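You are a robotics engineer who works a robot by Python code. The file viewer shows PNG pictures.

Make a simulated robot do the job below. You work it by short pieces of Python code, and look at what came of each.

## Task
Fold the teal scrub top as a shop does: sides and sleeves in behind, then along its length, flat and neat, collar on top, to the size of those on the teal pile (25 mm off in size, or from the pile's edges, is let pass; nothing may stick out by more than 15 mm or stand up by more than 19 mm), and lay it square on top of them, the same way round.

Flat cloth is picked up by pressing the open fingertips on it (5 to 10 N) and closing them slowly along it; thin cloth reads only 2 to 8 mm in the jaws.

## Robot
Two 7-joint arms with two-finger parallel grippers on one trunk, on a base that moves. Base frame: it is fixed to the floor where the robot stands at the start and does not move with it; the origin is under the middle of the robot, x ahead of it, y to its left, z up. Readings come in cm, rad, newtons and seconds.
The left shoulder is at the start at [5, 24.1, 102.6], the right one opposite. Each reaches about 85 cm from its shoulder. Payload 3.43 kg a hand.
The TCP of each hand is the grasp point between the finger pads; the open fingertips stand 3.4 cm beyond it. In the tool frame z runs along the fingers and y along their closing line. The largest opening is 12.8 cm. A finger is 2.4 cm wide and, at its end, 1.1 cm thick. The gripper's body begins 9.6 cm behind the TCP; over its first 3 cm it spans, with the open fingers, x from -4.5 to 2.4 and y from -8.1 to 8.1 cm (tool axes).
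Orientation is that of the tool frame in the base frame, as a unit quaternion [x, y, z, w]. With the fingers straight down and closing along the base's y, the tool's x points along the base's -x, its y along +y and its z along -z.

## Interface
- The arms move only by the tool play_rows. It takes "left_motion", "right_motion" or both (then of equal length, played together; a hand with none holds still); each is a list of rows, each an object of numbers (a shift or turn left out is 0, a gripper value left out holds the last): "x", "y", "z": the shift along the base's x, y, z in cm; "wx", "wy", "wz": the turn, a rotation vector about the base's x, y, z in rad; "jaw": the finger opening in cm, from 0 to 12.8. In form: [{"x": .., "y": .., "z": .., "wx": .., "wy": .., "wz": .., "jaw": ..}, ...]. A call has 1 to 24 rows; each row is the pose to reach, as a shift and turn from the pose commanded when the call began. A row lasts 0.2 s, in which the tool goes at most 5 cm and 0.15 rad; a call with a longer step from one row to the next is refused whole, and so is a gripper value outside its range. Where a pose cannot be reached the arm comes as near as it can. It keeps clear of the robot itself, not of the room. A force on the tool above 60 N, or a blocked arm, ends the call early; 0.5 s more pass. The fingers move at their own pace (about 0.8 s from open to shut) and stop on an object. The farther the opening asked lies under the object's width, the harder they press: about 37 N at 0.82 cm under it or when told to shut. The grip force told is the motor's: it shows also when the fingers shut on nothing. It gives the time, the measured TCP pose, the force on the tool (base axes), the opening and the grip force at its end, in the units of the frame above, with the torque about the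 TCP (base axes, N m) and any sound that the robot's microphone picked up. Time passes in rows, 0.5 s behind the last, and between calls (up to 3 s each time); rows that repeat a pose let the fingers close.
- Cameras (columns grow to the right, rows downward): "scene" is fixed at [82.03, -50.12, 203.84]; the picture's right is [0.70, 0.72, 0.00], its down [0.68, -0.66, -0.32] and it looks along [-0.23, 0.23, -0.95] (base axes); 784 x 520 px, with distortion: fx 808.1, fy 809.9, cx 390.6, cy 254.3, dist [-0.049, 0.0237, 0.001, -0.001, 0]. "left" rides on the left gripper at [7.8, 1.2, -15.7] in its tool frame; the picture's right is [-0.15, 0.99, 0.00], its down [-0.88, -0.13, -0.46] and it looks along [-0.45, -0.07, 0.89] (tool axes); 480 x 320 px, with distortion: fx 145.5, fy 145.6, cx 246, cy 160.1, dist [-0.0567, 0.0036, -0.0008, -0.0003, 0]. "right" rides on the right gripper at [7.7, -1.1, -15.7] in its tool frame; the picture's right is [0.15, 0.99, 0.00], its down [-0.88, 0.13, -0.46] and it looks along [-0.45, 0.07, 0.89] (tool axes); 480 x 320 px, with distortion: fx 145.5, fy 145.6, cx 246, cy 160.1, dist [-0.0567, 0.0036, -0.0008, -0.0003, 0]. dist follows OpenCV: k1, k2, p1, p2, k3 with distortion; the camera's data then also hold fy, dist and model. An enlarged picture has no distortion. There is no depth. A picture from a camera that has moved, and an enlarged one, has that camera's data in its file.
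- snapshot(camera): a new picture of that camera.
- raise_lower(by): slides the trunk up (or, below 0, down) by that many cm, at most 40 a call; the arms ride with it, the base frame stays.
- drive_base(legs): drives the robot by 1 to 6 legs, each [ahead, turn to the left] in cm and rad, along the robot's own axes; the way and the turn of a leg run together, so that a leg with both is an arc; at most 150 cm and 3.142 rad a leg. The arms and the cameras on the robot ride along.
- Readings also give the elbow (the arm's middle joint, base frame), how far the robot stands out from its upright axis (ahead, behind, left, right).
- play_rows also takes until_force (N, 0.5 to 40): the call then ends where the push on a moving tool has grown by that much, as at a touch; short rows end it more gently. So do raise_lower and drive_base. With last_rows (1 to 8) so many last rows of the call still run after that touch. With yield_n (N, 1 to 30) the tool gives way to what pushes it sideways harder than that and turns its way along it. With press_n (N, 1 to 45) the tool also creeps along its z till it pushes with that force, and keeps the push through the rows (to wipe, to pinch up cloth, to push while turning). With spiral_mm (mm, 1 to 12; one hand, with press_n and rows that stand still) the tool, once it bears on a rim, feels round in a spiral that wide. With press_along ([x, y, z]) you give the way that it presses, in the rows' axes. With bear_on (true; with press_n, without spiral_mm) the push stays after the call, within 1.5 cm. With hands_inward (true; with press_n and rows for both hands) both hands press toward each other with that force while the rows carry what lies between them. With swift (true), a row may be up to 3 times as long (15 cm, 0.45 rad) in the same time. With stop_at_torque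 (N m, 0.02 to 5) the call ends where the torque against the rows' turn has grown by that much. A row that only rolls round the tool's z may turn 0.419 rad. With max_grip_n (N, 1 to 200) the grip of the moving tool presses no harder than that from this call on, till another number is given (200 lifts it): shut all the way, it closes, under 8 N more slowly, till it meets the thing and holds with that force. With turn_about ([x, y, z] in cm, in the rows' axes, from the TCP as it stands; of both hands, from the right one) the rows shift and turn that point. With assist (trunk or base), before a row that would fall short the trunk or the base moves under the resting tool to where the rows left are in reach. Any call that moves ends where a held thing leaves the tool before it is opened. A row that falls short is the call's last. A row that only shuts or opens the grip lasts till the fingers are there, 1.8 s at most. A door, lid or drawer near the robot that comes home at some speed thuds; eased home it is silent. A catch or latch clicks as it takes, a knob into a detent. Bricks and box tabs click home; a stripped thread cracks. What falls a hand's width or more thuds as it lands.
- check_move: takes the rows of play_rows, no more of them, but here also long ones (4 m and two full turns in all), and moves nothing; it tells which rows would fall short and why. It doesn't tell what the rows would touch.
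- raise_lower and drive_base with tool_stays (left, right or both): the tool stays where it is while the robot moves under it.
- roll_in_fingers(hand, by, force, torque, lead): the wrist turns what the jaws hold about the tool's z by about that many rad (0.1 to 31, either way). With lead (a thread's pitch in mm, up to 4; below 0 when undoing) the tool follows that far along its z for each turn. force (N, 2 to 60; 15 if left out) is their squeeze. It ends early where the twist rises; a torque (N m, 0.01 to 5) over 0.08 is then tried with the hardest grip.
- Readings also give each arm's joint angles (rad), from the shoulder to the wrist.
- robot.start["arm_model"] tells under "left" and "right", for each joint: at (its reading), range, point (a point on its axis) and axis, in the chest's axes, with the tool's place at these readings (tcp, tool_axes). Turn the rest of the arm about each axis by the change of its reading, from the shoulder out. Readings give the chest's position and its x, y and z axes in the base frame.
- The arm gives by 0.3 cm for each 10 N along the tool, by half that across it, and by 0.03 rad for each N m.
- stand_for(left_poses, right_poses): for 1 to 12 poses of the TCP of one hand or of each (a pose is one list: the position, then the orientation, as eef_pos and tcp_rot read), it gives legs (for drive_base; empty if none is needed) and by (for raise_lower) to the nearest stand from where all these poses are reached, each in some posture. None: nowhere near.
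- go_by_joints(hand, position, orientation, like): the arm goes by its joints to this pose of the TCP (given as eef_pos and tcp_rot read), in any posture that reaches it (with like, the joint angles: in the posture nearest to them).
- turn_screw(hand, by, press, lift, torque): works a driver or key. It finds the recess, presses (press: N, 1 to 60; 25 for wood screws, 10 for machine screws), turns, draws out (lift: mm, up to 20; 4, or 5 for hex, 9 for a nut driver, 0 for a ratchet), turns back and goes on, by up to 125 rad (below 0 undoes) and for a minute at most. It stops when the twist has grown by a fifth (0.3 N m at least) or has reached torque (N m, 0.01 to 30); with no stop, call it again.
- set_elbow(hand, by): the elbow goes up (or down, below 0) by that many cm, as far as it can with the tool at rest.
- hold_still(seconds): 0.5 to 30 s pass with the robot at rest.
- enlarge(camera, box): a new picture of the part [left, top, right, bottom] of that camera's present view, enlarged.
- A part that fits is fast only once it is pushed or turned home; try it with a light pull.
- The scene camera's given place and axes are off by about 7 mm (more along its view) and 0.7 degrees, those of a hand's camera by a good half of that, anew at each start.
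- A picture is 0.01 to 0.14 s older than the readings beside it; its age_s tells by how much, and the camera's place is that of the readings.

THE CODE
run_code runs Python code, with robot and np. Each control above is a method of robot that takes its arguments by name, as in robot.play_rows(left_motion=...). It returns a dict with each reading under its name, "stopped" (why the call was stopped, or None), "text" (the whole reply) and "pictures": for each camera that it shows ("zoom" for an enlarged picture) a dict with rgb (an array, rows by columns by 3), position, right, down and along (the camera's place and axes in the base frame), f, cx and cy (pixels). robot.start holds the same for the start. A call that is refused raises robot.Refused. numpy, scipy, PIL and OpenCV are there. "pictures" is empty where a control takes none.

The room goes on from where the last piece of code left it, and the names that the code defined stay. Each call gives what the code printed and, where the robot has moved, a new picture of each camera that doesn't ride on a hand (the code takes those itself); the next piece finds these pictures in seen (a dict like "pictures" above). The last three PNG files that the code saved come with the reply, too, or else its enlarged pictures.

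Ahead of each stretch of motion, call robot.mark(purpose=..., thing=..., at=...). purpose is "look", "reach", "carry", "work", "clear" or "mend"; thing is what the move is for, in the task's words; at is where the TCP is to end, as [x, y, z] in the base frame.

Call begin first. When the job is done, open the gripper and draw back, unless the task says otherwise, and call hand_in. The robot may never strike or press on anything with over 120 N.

Request:
begin()

```text
The code runs in /workdir/runs/start0.
clock: 0.0
left_eef_pos: [43.99, 2.36, 103.5]
left_tcp_rot: [0.0, 1.0, 0.0, 0.0]
left_force: [0.0, 0.0, 0.0]
left_moment: [0.0, 0.0, 0.0]
left_grip_width: 12.79
left_finger_force: 0.0
left_joint angles: [2.258, 0.187, -1.765, 1.304, 2.234, -1.703, 1.096]
left_elbow: [29.1, 27.9, 121.9]
right_eef_pos: [36.64, -35.29, 106.38]
right_tcp_rot: [0.001, 1.0, 0.0, 0.001]
right_force: [0.0, 0.0, 0.0]
right_moment: [0.0, 0.0, 0.0]
right_grip_width: 12.79
right_finger_force: 0.1
right_joint angles: [-0.175, 2.253, 0.602, 1.7, -0.841, 1.778, -2.656]
right_elbow: [10.2, -47.5, 122.5]
trunk travel left (down, up): [-19.8, 20.4]
robot x, y, heading: [-0.22, -0.17, -0.001]
stands out: [49.0, 28.0, 34.0, 55.0]
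chest position: [0.0, -0.0, 102.63]
chest axes: [[1.0, 0.0, 0.0], [0.0, 1.0, 0.0], [0.0, 0.0, 1.0]]
at 0 s; pictures: scene
```

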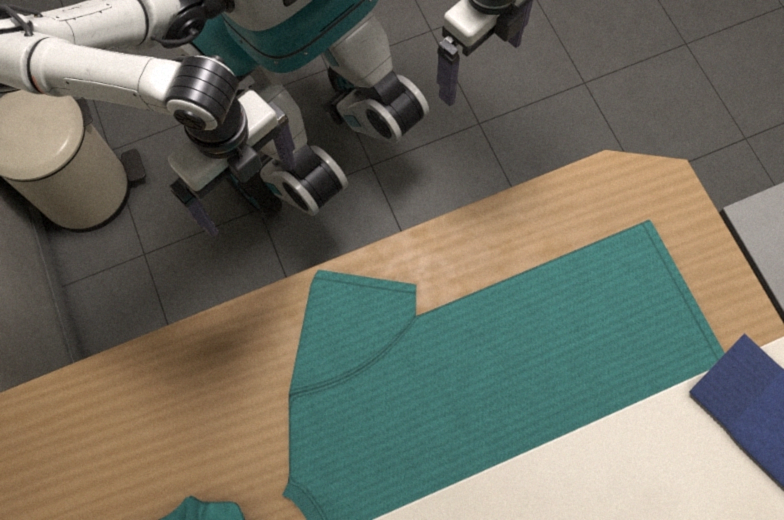

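```python
from PIL import Image
import json
print(robot.start.keys())
for k,v in robot.start.items():
    if k not in('pictures','text'): print(k,v)
def save(p,name,s=1):
    im=Image.fromarray(np.asarray(p['rgb']).astype(np.uint8))
    if s!=1: im=im.resize((int(im.width*s),int(im.height*s)),Image.LANCZOS)
    im.save(name)
P={}
for c in ['scene','left','right']:
    r=robot.snapshot(camera=c)
    P[c]=r['pictures'][c]
    print(c,{k:v for k,v in P[c].items() if k!='rgb'})
save(P['scene'],'s.png',2);save(P['left'],'l.png',3);save(P['right'],'r.png',3)
```

```text
dict_keys(['stopped', 'text', 'clock', 'left_eef_pos', 'left_tcp_rot', 'left_force', 'left_moment', 'left_grip_width', 'left_finger_force', 'left_joint angles', 'left_elbow', 'right_eef_pos', 'right_tcp_rot', 'right_force', 'right_moment', 'right_grip_width', 'right_finger_force', 'right_joint angles', 'right_elbow', 'trunk travel left (down, up)', 'robot x, y, heading', 'stands out', 'chest position', 'chest axes', 'pictures', 'arm_model'])
stopped None
clock 0.0
left_eef_pos [43.99, 2.36, 103.5]
left_tcp_rot [0.0, 1.0, 0.0, 0.0]
left_force [0.0, 0.0, 0.0]
left_moment [0.0, 0.0, 0.0]
left_grip_width 12.79
left_finger_force 0.0
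left_joint angles [2.258, 0.187, -1.765, 1.304, 2.234, -1.703, 1.096]
left_elbow [29.1, 27.9, 121.9]
right_eef_pos [36.64, -35.29, 106.38]
right_tcp_rot [0.001, 1.0, 0.0, 0.001]
right_force [0.0, 0.0, 0.0]
right_moment [0.0, 0.0, 0.0]
right_grip_width 12.79
right_finger_force 0.1
right_joint angles [-0.175, 2.253, 0.602, 1.7, -0.841, 1.778, -2.656]
right_elbow [10.2, -47.5, 122.5]
trunk travel left (down, up) [-19.8, 20.4]
robot x, y, heading [-0.22, -0.17, -0.001]
stands out [49.0, 28.0, 34.0, 55.0]
chest position [0.0, -0.0, 102.63]
chest axes [[1.0, 0.0, 0.0], [0.0, 1.0, 0.0], [0.0, 0.0, 1.0]]
arm_model {'left': {'at': [2.25846, 0.18658, -1.764, 1.30446, 2.23402, -1.70362, 1.09589], 'range': [[-1.15192, 2.96706], [-0.40143, 2.56563], [-2.56563, 2.56563], [0.03491, 2.51327], [-2.86234, 2.86234], [-2.00713, 2.00713], [-3.00197, 3.00197]], 'point': [[5.0, 17.67, 0.0], [5.0, 24.11, 0.0], [12.06, 25.84, 5.8], [29.06, 27.94, 19.27], [34.74, 20.34, 21.76], [43.98, 2.36, 24.47], [43.99, 2.36, 18.97]], 'axis': [[0.0, -1.0, 0.0], [-0.6348, 0.0, 0.7727], [-0.7593, -0.1855, -0.6237], [0.5954, 0.1886, -0.7809], [-0.4531, 0.8815, -0.1326], [-0.8894, -0.4572, -0.0002], [-0.0002, 0.0001, 1.0]], 'slides': [False, False, False, False, False, False, False], 'tcp': [43.99, 2.35, 0.87], 'tool_axes': [[-1.0, 0.0001, -0.0002], [0.0001, 1.0, -0.0001], [0.0002, -0.0001, -1.0]]}, 'right': {'at': [-0.17488, 2.25287, 0.60266, 1.7003, -0.84107, 1.77884, -2.65657], 'range': [[-1.15192, 2.96706], [-0.40143, 2.56563], [-2.56563, 2.56563], [0.03491, 2.51327], [-2.86234, 2.86234], [-2.00713, 2.00713], [-3.00197, 3.00197]], 'point': [[5.0, -17.68, 0.0], [5.0, -24.12, 0.0], [6.02, -31.33, 5.77], [10.18, -47.46, 19.83], [18.94, -44.55, 23.12], [36.61, -35.27, 27.35], [36.62, -35.28, 21.85]], 'axis': [[0.0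, -1.0, 0.0], [-0.9847, 0.0, 0.174], [0.1097, -0.7762, 0.6208], [-0.4469, 0.5194, 0.7284], [0.8662, 0.4546, 0.2073], [-0.4645, 0.8856, -0.0013], [0.0012, -0.0008, -1.0]], 'slides': [False, False, False, False, False, False, False], 'tcp': [36.64, -35.29, 3.75], 'tool_axes': [[-1.0, 0.002, -0.0012], [0.002, 1.0, -0.0008], [0.0012, -0.0008, -1.0]]}}
scene {'position': array([ 82.03, -50.12, 203.84]), 'right': array([0.6974, 0.7166, 0.    ]), 'down': array([ 0.6779, -0.6597, -0.3244]), 'along': array([-0.2325,  0.2263, -0.9459]), 'f': 808.1, 'cx': 390.6, 'cy': 254.3, 'fy': 809.9, 'dist': array([-0.049 ,  0.0237,  0.001 , -0.001 ,  0.    ]), 'model': 'radial', 'age_s': 0.071}
left {'position': array([ 36.16,   3.58, 119.15]), 'right': array([ 1.452e-01,  9.894e-01, -6.000e-04]), 'down': array([ 0.8807, -0.1289,  0.4556]), 'along': array([ 0.4508, -0.0667, -0.8901]), 'f': 145.5, 'cx': 246.0, 'cy': 160.1, 'fy': 145.6, 'dist': array([-0.0567,  0.0036, -0.0008, -0.0003,  0.    ]), 'model': 'radial', 'age_s': 0.039}
right {'position': array([ 28.89, -36.33, 122.06]), 'right': array([-0.1459,  0.9893, -0.0013]), 'down': array([0.8801, 0.1304, 0.4565]), 'along': array([ 0.4518,  0.0654, -0.8897]), 'f': 145.5, 'cx': 246.0, 'cy': 160.1, 'fy': 145.6, 'dist': array([-0.0567,  0.0036, -0.0008, -0.0003,  0.    ]), 'model': 'radial', 'age_s': 0.031}
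at 0 s; pictures: s.png, l.png, r.png
```

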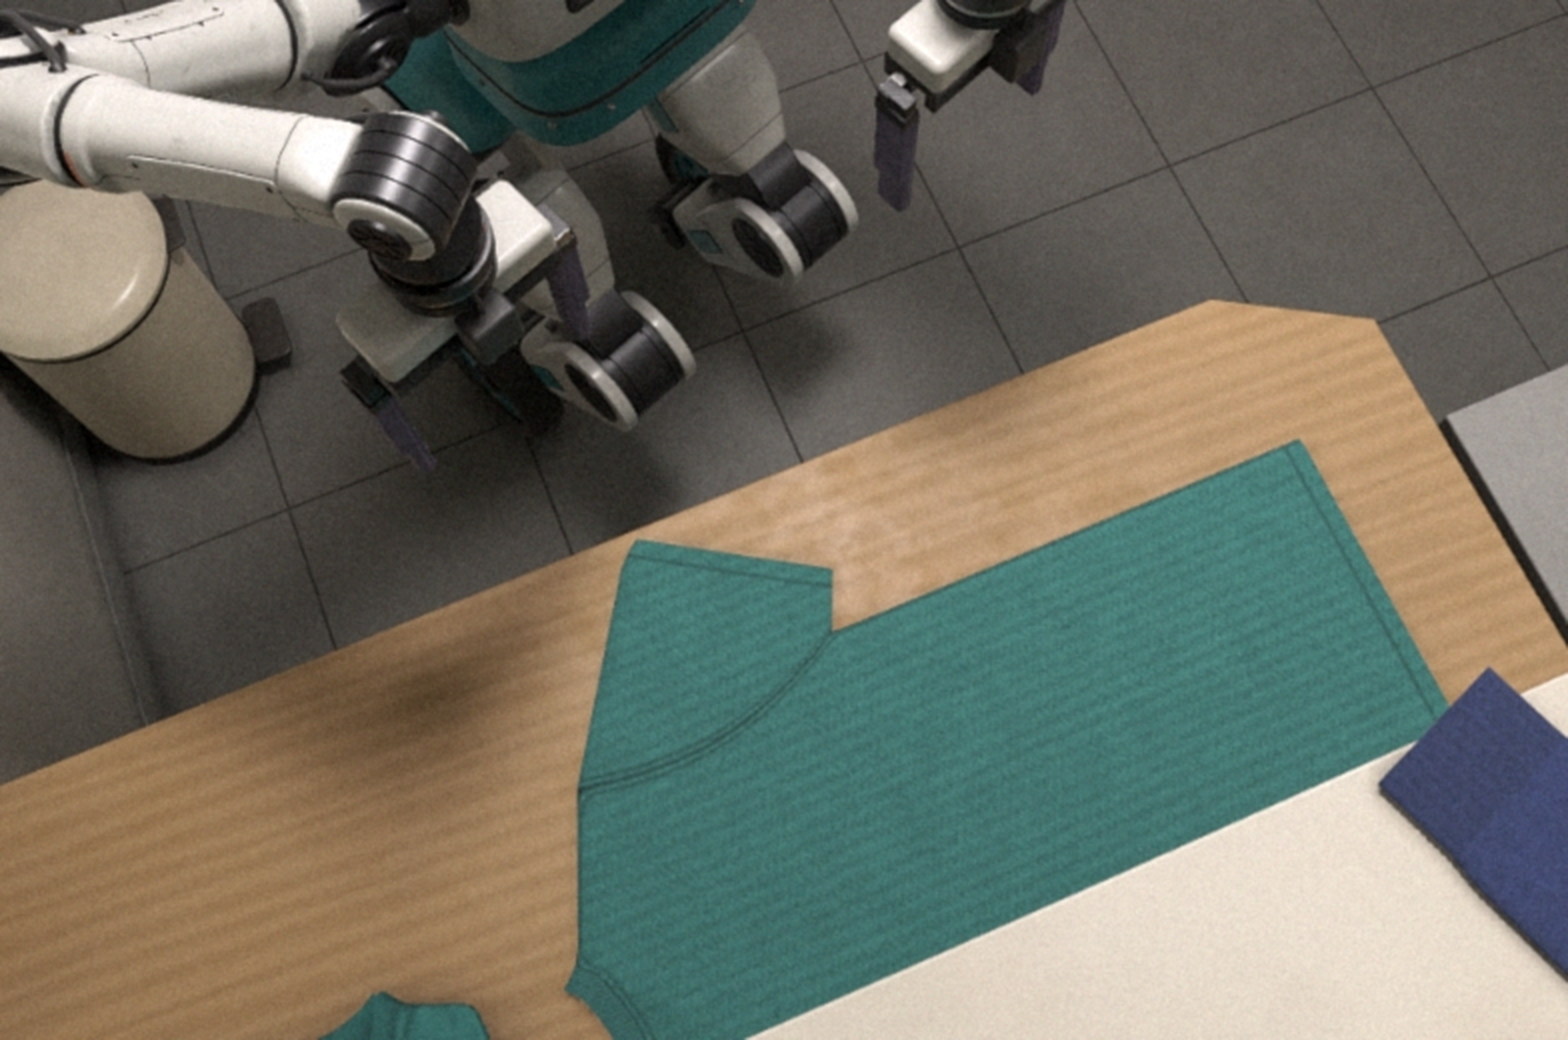

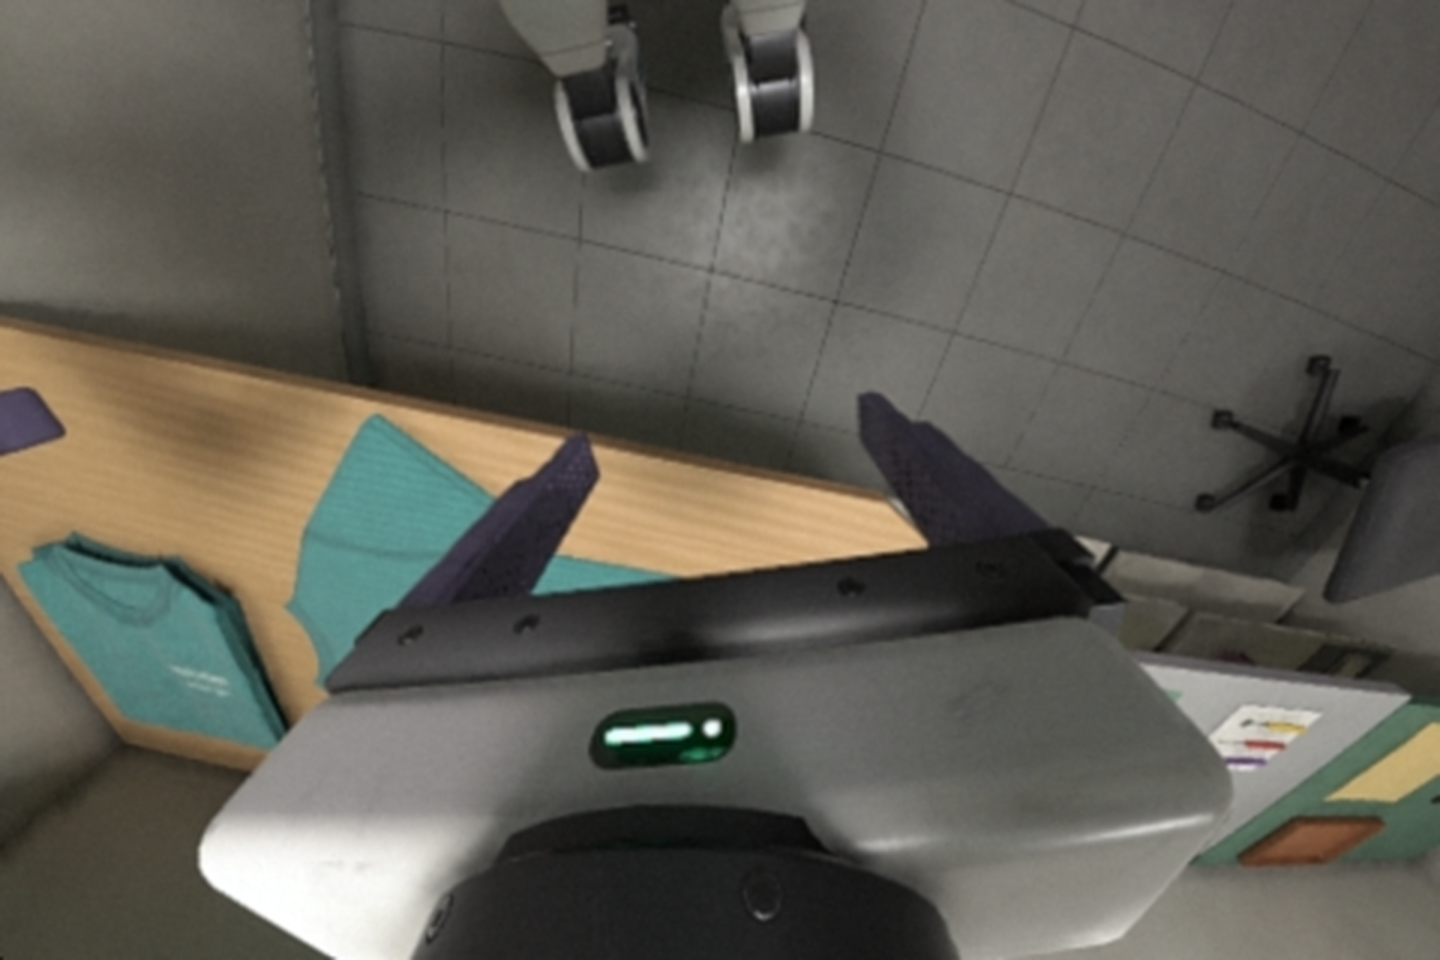

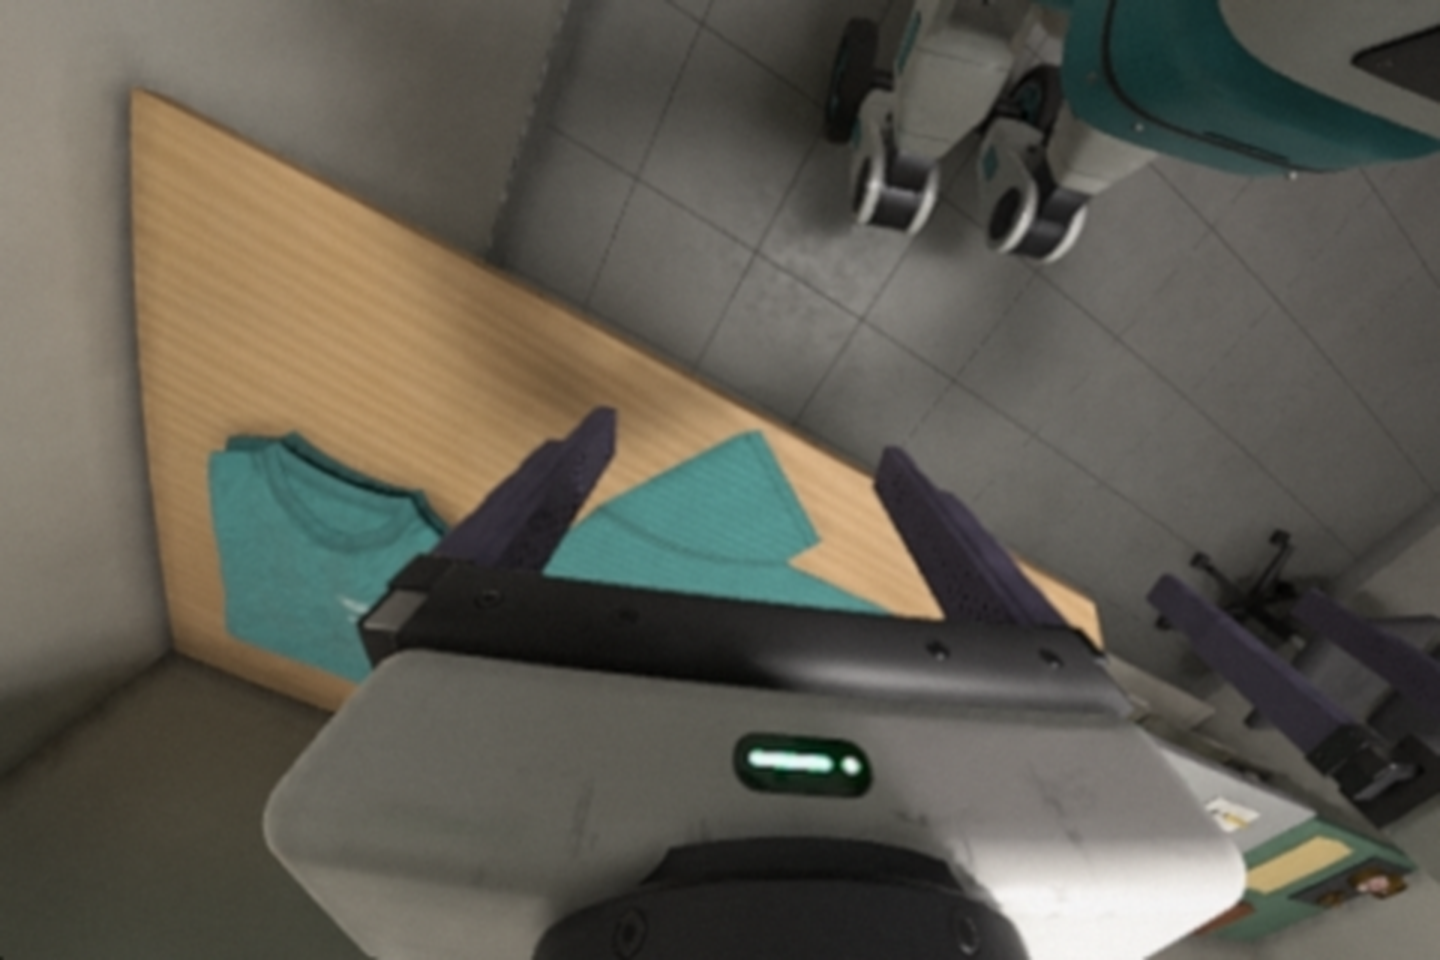

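```python
import cv2
def Kd(p):
    K=np.array([[p['f'],0,p['cx']],[0,p.get('fy',p['f']),p['cy']],[0,0,1.]])
    d=np.array(p.get('dist',np.zeros(5)),float) if p.get('dist',None) is not None else np.zeros(5)
    return K,d
def Rm(p): return np.array([p['right'],p['down'],p['along']],float).T
def ray(p,uv):
    K,d=Kd(p)
    n=cv2.undistortPointsIter(np.array(uv,float).reshape(-1,1,2),K,d,None,None,(3,50,1e-9)).reshape(-1,2)
    v=np.c_[n,np.ones(len(n))]@Rm(p).T
    return v/np.linalg.norm(v,axis=1,keepdims=True)
def onz(p,uv,z):
    v=ray(p,uv); o=np.array(p['position'],float)
    return o+v*((z-o[2])/v[:,2])[:,None]
def proj(p,X):
    X=np.array(X,float).reshape(-1,3)
    c=(X-np.array(p['position']))@Rm(p)
    K,d=Kd(p)
    x=c[:,0]/c[:,2];y=c[:,1]/c[:,2];r2=x*x+y*y
    k=1+d[0]*r2+d[1]*r2**2+d[4]*r2**3
    xd=x*k+2*d[2]*x*y+d[3]*(r2+2*x*x); yd=y*k+d[2]*(r2+2*y*y)+2*d[3]*x*y
    uv=np.c_[K[0,0]*xd+K[0,2],K[1,1]*yd+K[1,2]]
    uv[(c[:,2]<=0)|(r2>7)]=-1e4
    return uv
def tri(obs):
    A=np.zeros((3,3));b=np.zeros(3)
    for p,uv in obs:
        v=ray(p,uv)[0];M=np.eye(3)-np.outer(v,v);A+=M;b+=M@np.array(p['position'])
    X=np.linalg.solve(A,b)
    return X,[np.round(proj(p,X)[0]-uv,1) for p,uv in obs]
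S,L,R=P['scene'],P['left'],P['right']
print(tri([(S,(318.3,270)),(L,(377/3,414/3)),(R,(760/3,431/3))]))
print(tri([(S,(416,285)),(R,(819/3,541/3))]))
print(tri([(S,(416,316)),(R,(790/3,561/3))]))
print(tri([(S,(283,494)),(L,(286/3,606/3))]))
print(tri([(S,(290,395)),(L,(302/3,535/3)),(R,(600/3,507/3))]))
print('pile',tri([(L,(20/3,567/3)),(R,(210/3,453/3))]))
print(tri([(L,(75/3,533/3)),(R,(295/3,432/3))]))
print(tri([(L,(125/3,743/3)),(R,(175/3,648/3))]))
```

```text
(array([ 44.40604723, -31.58960051,  80.64283486]), [array([-8.6, -1.7]), array([3.8, 2.1]), array([0.8, 1.2])])
(array([ 57.90880276, -21.46841984,  78.31643762]), [array([-2.5,  3.1]), array([1.8, 0.3])])
(array([ 61.48175355, -24.70641535,  78.17550958]), [array([-1.2,  1.3]), array([0.8, 0.2])])
(array([ 66.29870257, -58.43331465,  80.21673221]), [array([-7.3, -2.3]), array([3. , 1.5])])
(array([ 56.03582891, -48.01204948,  80.5702789 ]), [array([-8.3, -2.9]), array([3.9, 1. ]), array([-0.2,  1.3])])
pile (array([ 52.94209346, -87.74218193,  84.44649879]), [array([ 0. , -0.1]), array([-0.1,  0.1])])
(array([ 50.74702781, -80.21436255,  81.53074106]), [array([ 0. , -0.1]), array([-0. ,  0.1])])
(array([  91.33986135, -114.53332693,   81.22649502]), [array([ 0.3, -0.7]), array([-0.4,  0.7])])
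at 0 s; pictures: none, as the robot has not moved
```

```python
ZT=79.0
def topview(p,z,xr,yr,s=8,T=None,grid=10):
    # rows: x decreasing downward (far at top); cols: y decreasing to the right
    xs=np.arange(xr[1],xr[0],-1/s); ys=np.arange(yr[1],yr[0],-1/s)
    X,Y=np.meshgrid(xs,ys,indexing='ij')
    pts=np.c_[X.ravel(),Y.ravel(),np.full(X.size,z)]
    if T is not None: pts=T(pts)
    uv=proj(p,pts).astype(np.float32)
    im=cv2.remap(np.asarray(p['rgb']).astype(np.uint8),uv[:,0].reshape(X.shape),uv[:,1].reshape(X.shape),cv2.INTER_CUBIC)
    im=np.ascontiguousarray(im)
    if grid:
        ov=im.copy()
        for x in np.arange(np.ceil(xr[0]/grid)*grid,xr[1],grid):
            r=int(round((xr[1]-x)*s));cv2.line(ov,(0,r),(im.shape[1],r),(255,255,0),1);cv2.putText(im,'%g'%x,(2,r-2),0,0.45,(255,0,0),1);cv2.putText(ov,'%g'%x,(2,r-2),0,0.45,(255,0,0),1)
        for y in np.arange(np.ceil(yr[0]/grid)*grid,yr[1],grid):
            c=int(round((yr[1]-y)*s));cv2.line(ov,(c,0),(c,im.shape[0]),(255,255,0),1);cv2.putText(im,'%g'%y,(c+2,12),0,0.45,(255,0,0),1);cv2.putText(ov,'%g'%y,(c+2,12),0,0.45,(255,0,0),1)
        im=cv2.addWeighted(im,0.7,ov,0.3,0)
    return im
for c in P:
    Image.fromarray(topview(P[c],ZT,(0,140),(-130,50),7)).save('t_%s.png'%c)
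e=onz(S,[(0,392),(605,150),(688,160),(784,322),(318,270),(416,285),(416,316),(650,220),(722,352),(290,395),(283,494),(289,479)],ZT);print(e.round(1))
print(np.degrees(np.arctan2(*(e[1]-e[0])[[0,1]])))
```

```text
[[ 25.1 -79.6  79. ]
 [ 63.5  19.3  79. ]
 [ 74.7  28.2  79. ]
 [103.6  17.1  79. ]
 [ 45.1 -30.6  79. ]
 [ 57.9 -21.   79. ]
 [ 61.6 -24.6  79. ]
 [ 77.2  15.   79. ]
 [ 99.6   6.   79. ]
 [ 56.9 -47.4  79. ]
 [ 67.1 -58.   79. ]
 [ 66.2 -55.9  79. ]]
21.195920979347218
at 0 s; pictures: t_scene.png, t_left.png, t_right.png
```

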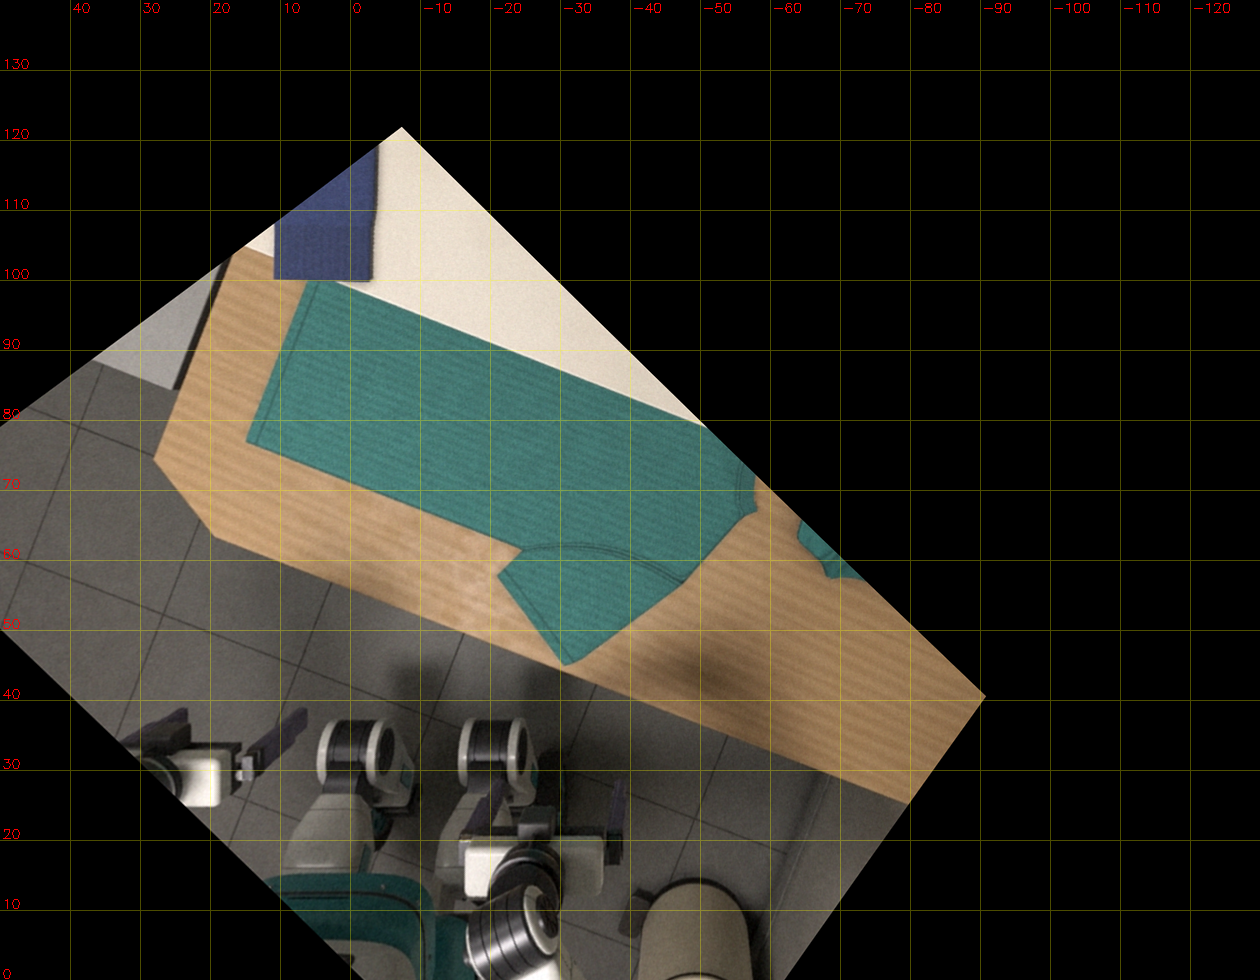

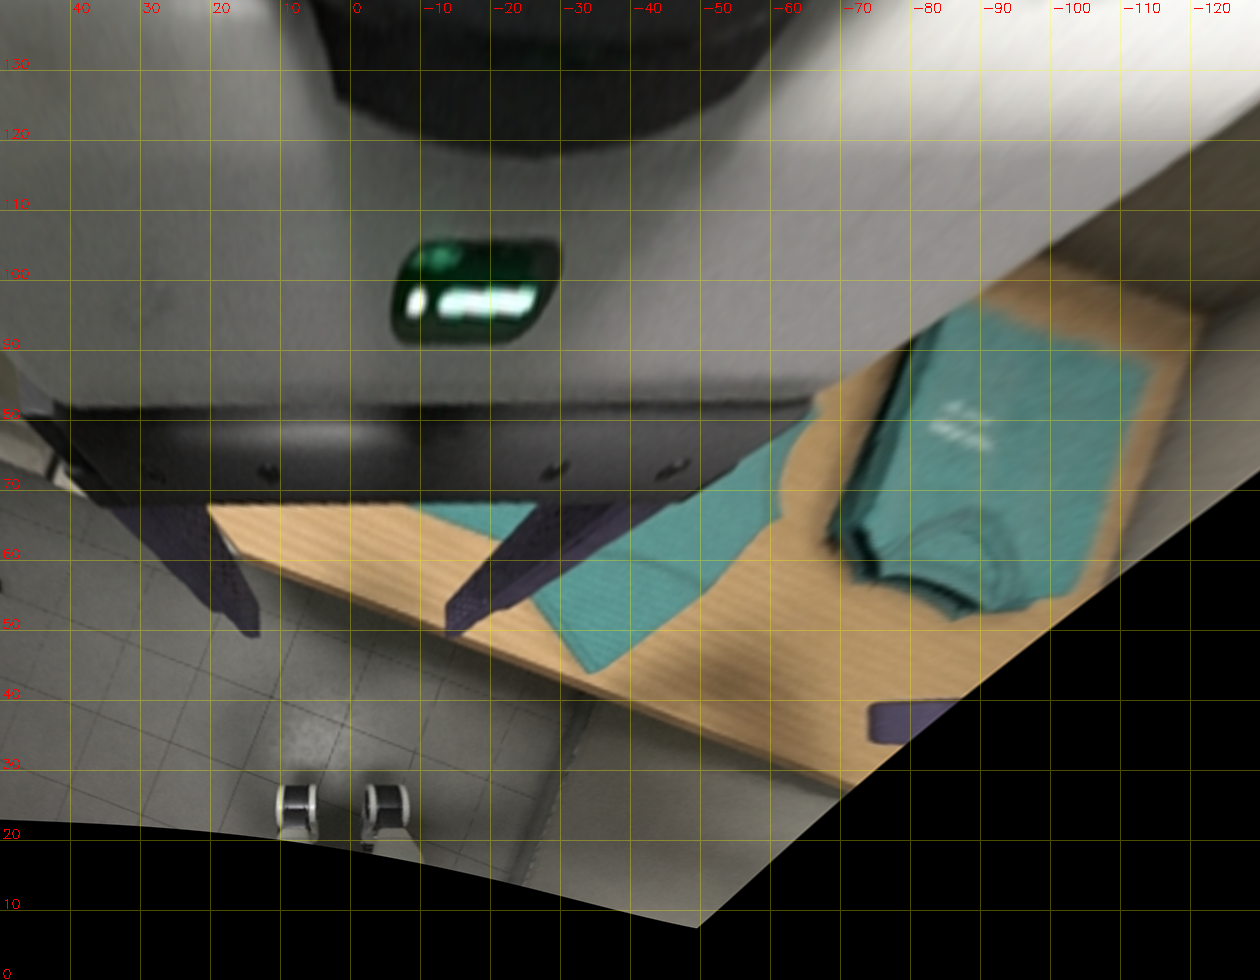

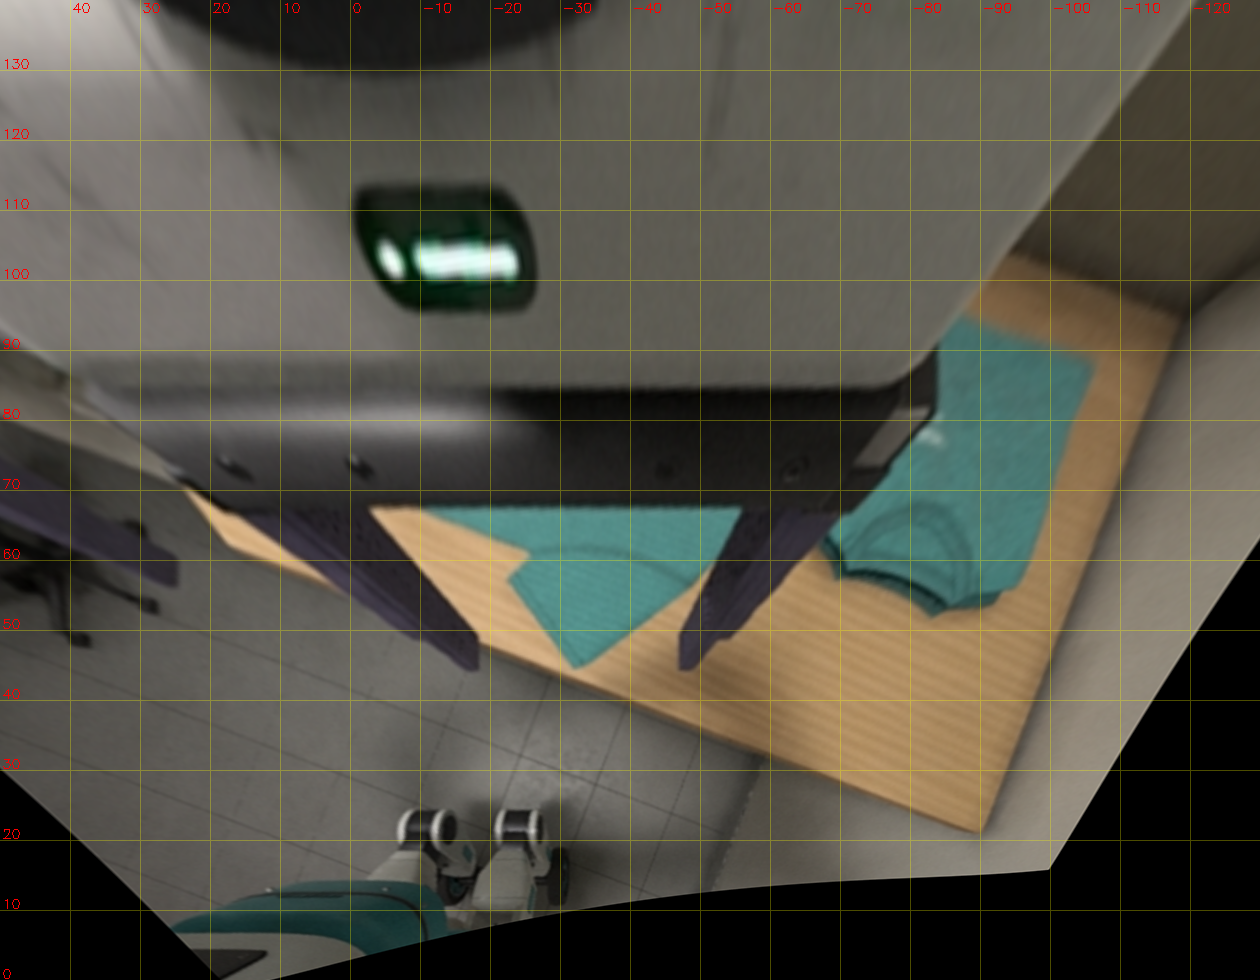

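```python
TH=np.radians(-21.2)
U=np.array([np.cos(TH),np.sin(TH),0]);V=np.array([-np.sin(TH),np.cos(TH),0]);Z=np.array([0,0,1.])
RT=np.array([U,V,Z]).T
def t2b(p): return np.array(p,float)@RT.T
def b2t(p): return np.array(p,float)@RT
def enl(c,box,name=None):
    r=robot.enlarge(camera=c,box=list(box));p=r['pictures']['zoom']
    if name: save(p,name)
    return p
ZL=enl('left',(0,160,130,265),'zl.png');ZR=enl('right',(40,120,190,245),'zr.png');ZL2=enl('left',(350,100,480,320),'zl2.png')
print({k:v for k,v in ZL.items() if k!='rgb'},ZL['rgb'].shape)
```

```text
{'position': array([ 36.16,   3.58, 119.15]), 'right': array([ 1.452e-01,  9.894e-01, -6.000e-04]), 'down': array([ 0.8807, -0.1289,  0.4556]), 'along': array([ 0.4508, -0.0667, -0.8901]), 'f': 353.7, 'cx': 759.0, 'cy': -0.1, 'age_s': 0.039} (320, 480, 3)
at 0 s; pictures: zl.png, zr.png, zl2.png
```

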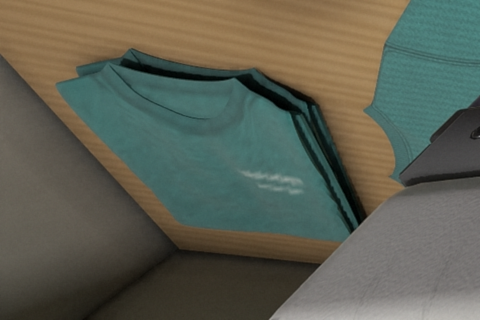

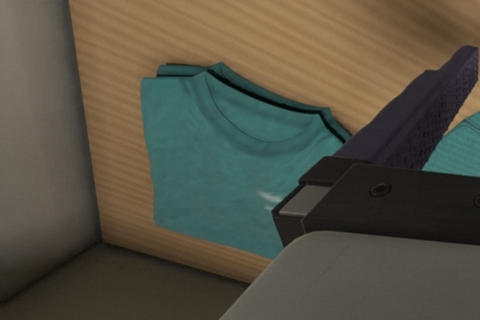

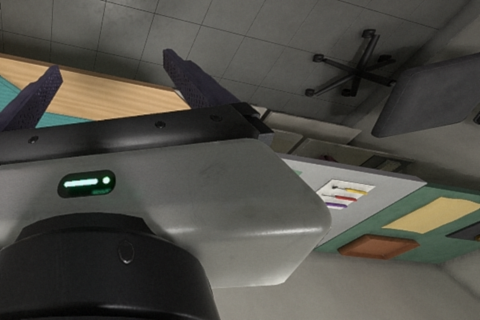

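```python
import time
def mosaic(c,box=None,k=3):
    """sharp undistorted picture made of enlarged tiles; returns list of tiles"""
    W,H=(784,520) if c=='scene' else (480,320)
    if box is None: box=(0,0,W,H)
    tw,thh=W/k,H/k
    nx=max(1,int(np.ceil((box[2]-box[0])/(tw*0.85))));ny=max(1,int(np.ceil((box[3]-box[1])/(thh*0.85))))
    T=[]
    for i in range(nx):
        for j in range(ny):
            x0=box[0]+(max(0,box[2]-box[0]-tw))*(i/(nx-1) if nx>1 else 0);y0=box[1]+max(0,box[3]-box[1]-thh)*(j/(ny-1) if ny>1 else 0)
            x0=min(x0,W-tw);y0=min(y0,H-thh)
            T.append(enl(c,(int(x0),int(y0),int(x0+tw),int(y0+thh))))
    return T
def tv(tiles,z,ur,vr,s=8,grid=5,base=None):
    if isinstance(tiles,dict): tiles=[tiles]
    us=ur[1]-np.arange(int((ur[1]-ur[0])*s))/s; vs=vr[1]-np.arange(int((vr[1]-vr[0])*s))/s
    A,B=np.meshgrid(us,vs,indexing='ij')
    pts=t2b(np.c_[A.ravel(),B.ravel(),np.full(A.size,z)])
    acc=np.zeros(A.shape+(3,));w=np.zeros(A.shape)
    for p in tiles+([base] if base else []):
        uv=proj(p,pts).astype(np.float32);h,wd=p['rgb'].shape[:2]
        mx=uv[:,0].reshape(A.shape);my=uv[:,1].reshape(A.shape)
        ww=np.clip(np.minimum(np.minimum(mx,wd-1-mx),np.minimum(my,h-1-my)),0,40)
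        if p is base: ww=ww*1e-4
        im=cv2.remap(np.asarray(p['rgb']).astype(np.uint8),mx,my,cv2.INTER_CUBIC)
        acc+=im*ww[...,None];w+=ww
    im=(acc/np.maximum(w,1e-9)[...,None]).clip(0,255).astype(np.uint8)
    if grid:
        ov=im.copy()
        for x in np.arange(np.ceil(ur[0]/grid)*grid,ur[1],grid):
            r=int(round((ur[1]-x)*s));cv2.line(ov,(0,r),(im.shape[1],r),(255,255,0),1)
        for y in np.arange(np.ceil(vr[0]/grid)*grid,vr[1],grid):
            c=int(round((vr[1]-y)*s));cv2.line(ov,(c,0),(c,im.shape[0]),(255,255,0),1)
        im=cv2.addWeighted(im,0.8,ov,0.2,0)
        for x in np.arange(np.ceil(ur[0]/grid)*grid,ur[1],grid):
            cv2.putText(im,'%g'%x,(2,int(round((ur[1]-x)*s))-2),0,0.42,(255,0,0),1)
        for y in np.arange(np.ceil(vr[0]/grid)*grid,vr[1],grid):
            cv2.putText(im,'%g'%y,(int(round((vr[1]-y)*s))+2,12),0,0.42,(255,0,0),1)
    return im
def out(im,name): Image.fromarray(im).save(name)
t0=time.time()
ML0=mosaic('left',(0,130,190,270),5);MR0=mosaic('right',(40,120,300,240),5);MS0=mosaic('scene',(150,200,784,520),3)
print(time.time()-t0,len(ML0),len(MR0),len(MS0))
out(tv(ML0,83,(65,130),(-80,-15),14,base=L),'a.png');out(tv(MR0,83,(65,130),(-80,-15),14,base=R),'b.png');out(tv(MS0,79.5,(45,105),(-55,60),12,base=S),'c.png')
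```

```text
7.430670261383057 9 12 9
at 0 s; pictures: a.png, b.png, c.png
```

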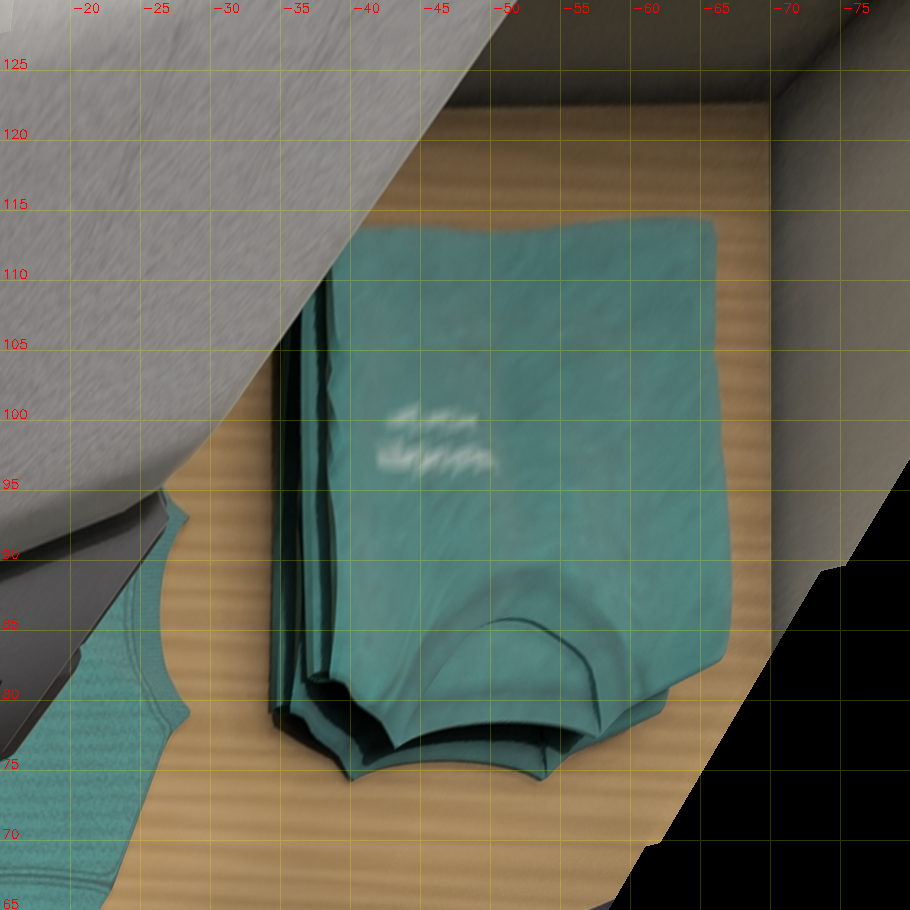

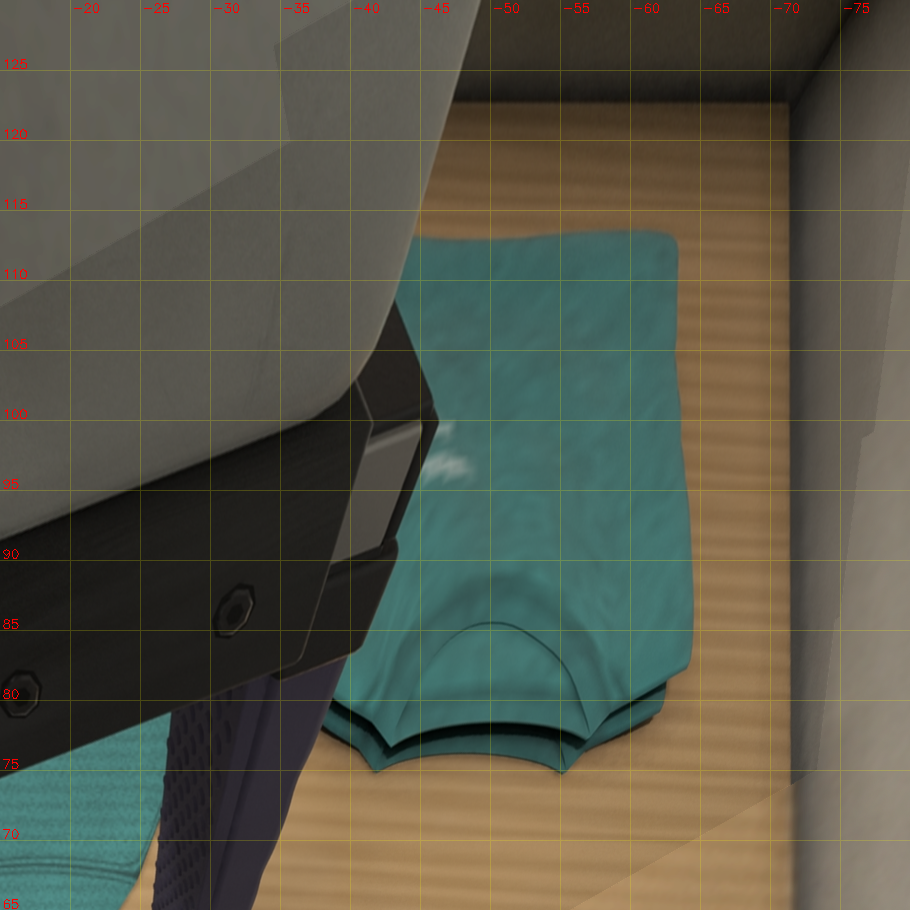

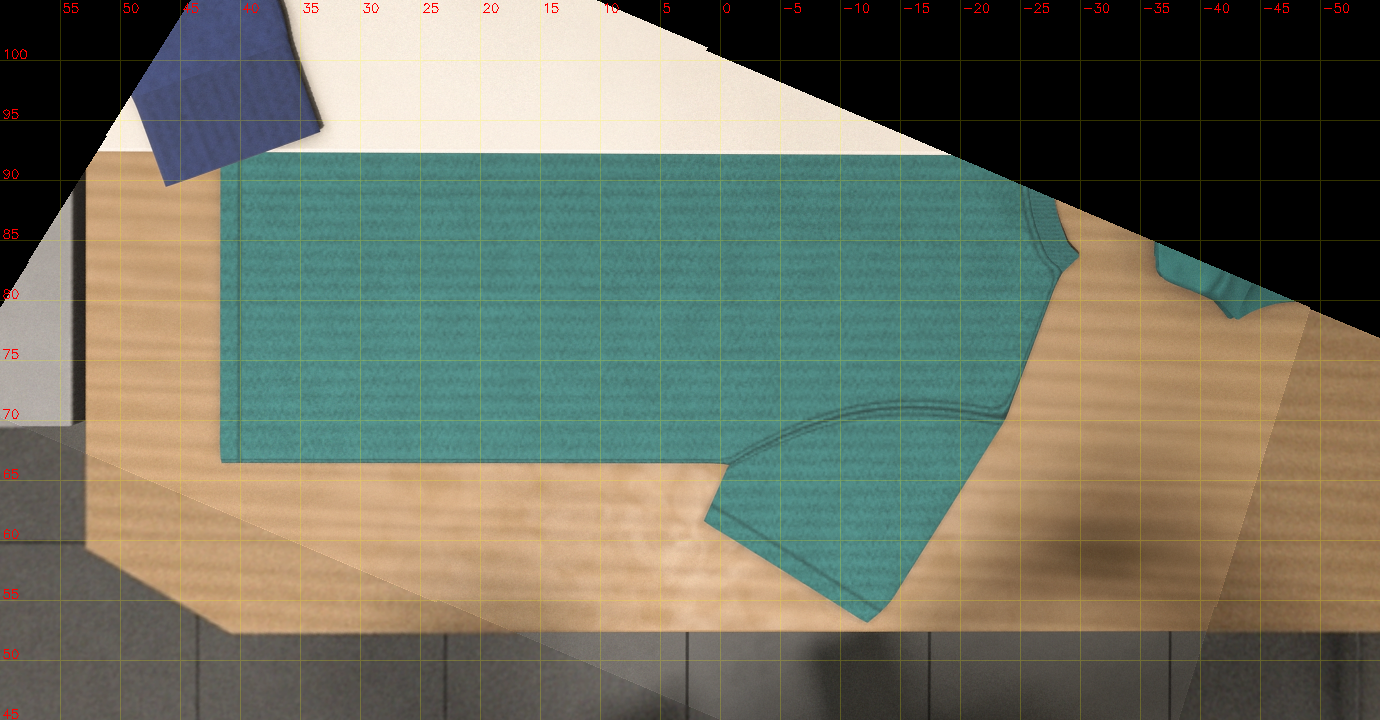

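```python
def tri_rays(obs):
    A=np.zeros((3,3));b=np.zeros(3)
    for o,q in obs:
        v=(q-o)/np.linalg.norm(q-o);M=np.eye(3)-np.outer(v,v);A+=M;b+=M@o
    X=np.linalg.solve(A,b)
    return X.round(2),[round(float(np.linalg.norm(np.cross(X-o,(q-o)/np.linalg.norm(q-o)))),2) for o,q in obs]
oL=b2t(L['position']);oR=b2t(R['position']);oS=b2t(S['position']);print(oL,oR,oS)
f=lambda c,r:np.array([130-r/14,-15-c/14,83])
for n,a,b in [('collarL',(396,748),(391,747)),('collarR',(600,736),(589,740)),('shR',(724,657),(688,669)),('farR',(712,219),(672,233)),('botL',(351,780),(376,771)),('botR',(542,781),(562,773)),('tab',(770,101),(790,102)),('neck',(512,619),(494,623))]:
    print(n,tri_rays([(oL,f(*a)),(oR,f(*b))]))
g=lambda c,r:np.array([105-r/12,60-c/12,79.5])
print('collar near',tri_rays([(oL,f(190,712)),(oS,g(1079,254))]))
for zt in (79.5,80,80.5):
    print(zt,[ (oL+(q-oL)*(zt-oL[2])/(83-oL[2])).round(1) for q in (f(190,712),f(188,518),f(112,690),f(770,101))])
z1=enl('scene',(190,0,400,110),'a.png');z2=enl('right',(330,0,480,100),'b.png');z3=enl('scene',(0,60,240,260),'c.png')
```

```text
[ 32.41821269  16.41406366 119.15      ] [ 40.07265525 -23.42398987 122.06      ] [ 94.60314487 -17.06400543 203.84      ]
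collarL (array([ 76.22, -42.74,  83.36]), [0.06, 0.06])
collarR (array([ 76.6 , -56.55,  83.62]), [0.04, 0.04])
shR (array([ 80.22, -62.15,  84.95]), [0.08, 0.08])
farR (array([109.29, -60.79,  85.2 ]), [0.03, 0.03])
botL (array([ 76.23, -42.59,  81.43]), [0.08, 0.08])
botR (array([ 75.7 , -56.07,  81.83]), [0.09, 0.09])
tab (array([126.31, -73.45,  81.45]), [0.14, 0.14])
neck (array([ 84.19, -49.52,  84.1 ]), [0.02, 0.02])
collar near (array([ 83.13, -30.76,  80.34]), [1.2, 1.2])
79.5 [array([ 83.7, -32.9,  79.5]), array([ 98.9, -32.8,  79.5]), array([ 85.4, -26.8,  79.5]), array([131.5, -78.4,  79.5])]
80 [array([ 83. , -32.3,  80. ]), array([ 98. , -32.1,  80. ]), array([ 84.7, -26.3,  80. ]), array([130.3, -77.2,  80. ])]
80.5 [array([ 82.4, -31.7,  80.5]), array([ 97.2, -31.5,  80.5]), array([ 84.1, -25.7,  80.5]), array([129. , -76. ,  80.5])]
at 0 s; pictures: a.png, b.png, c.png
```

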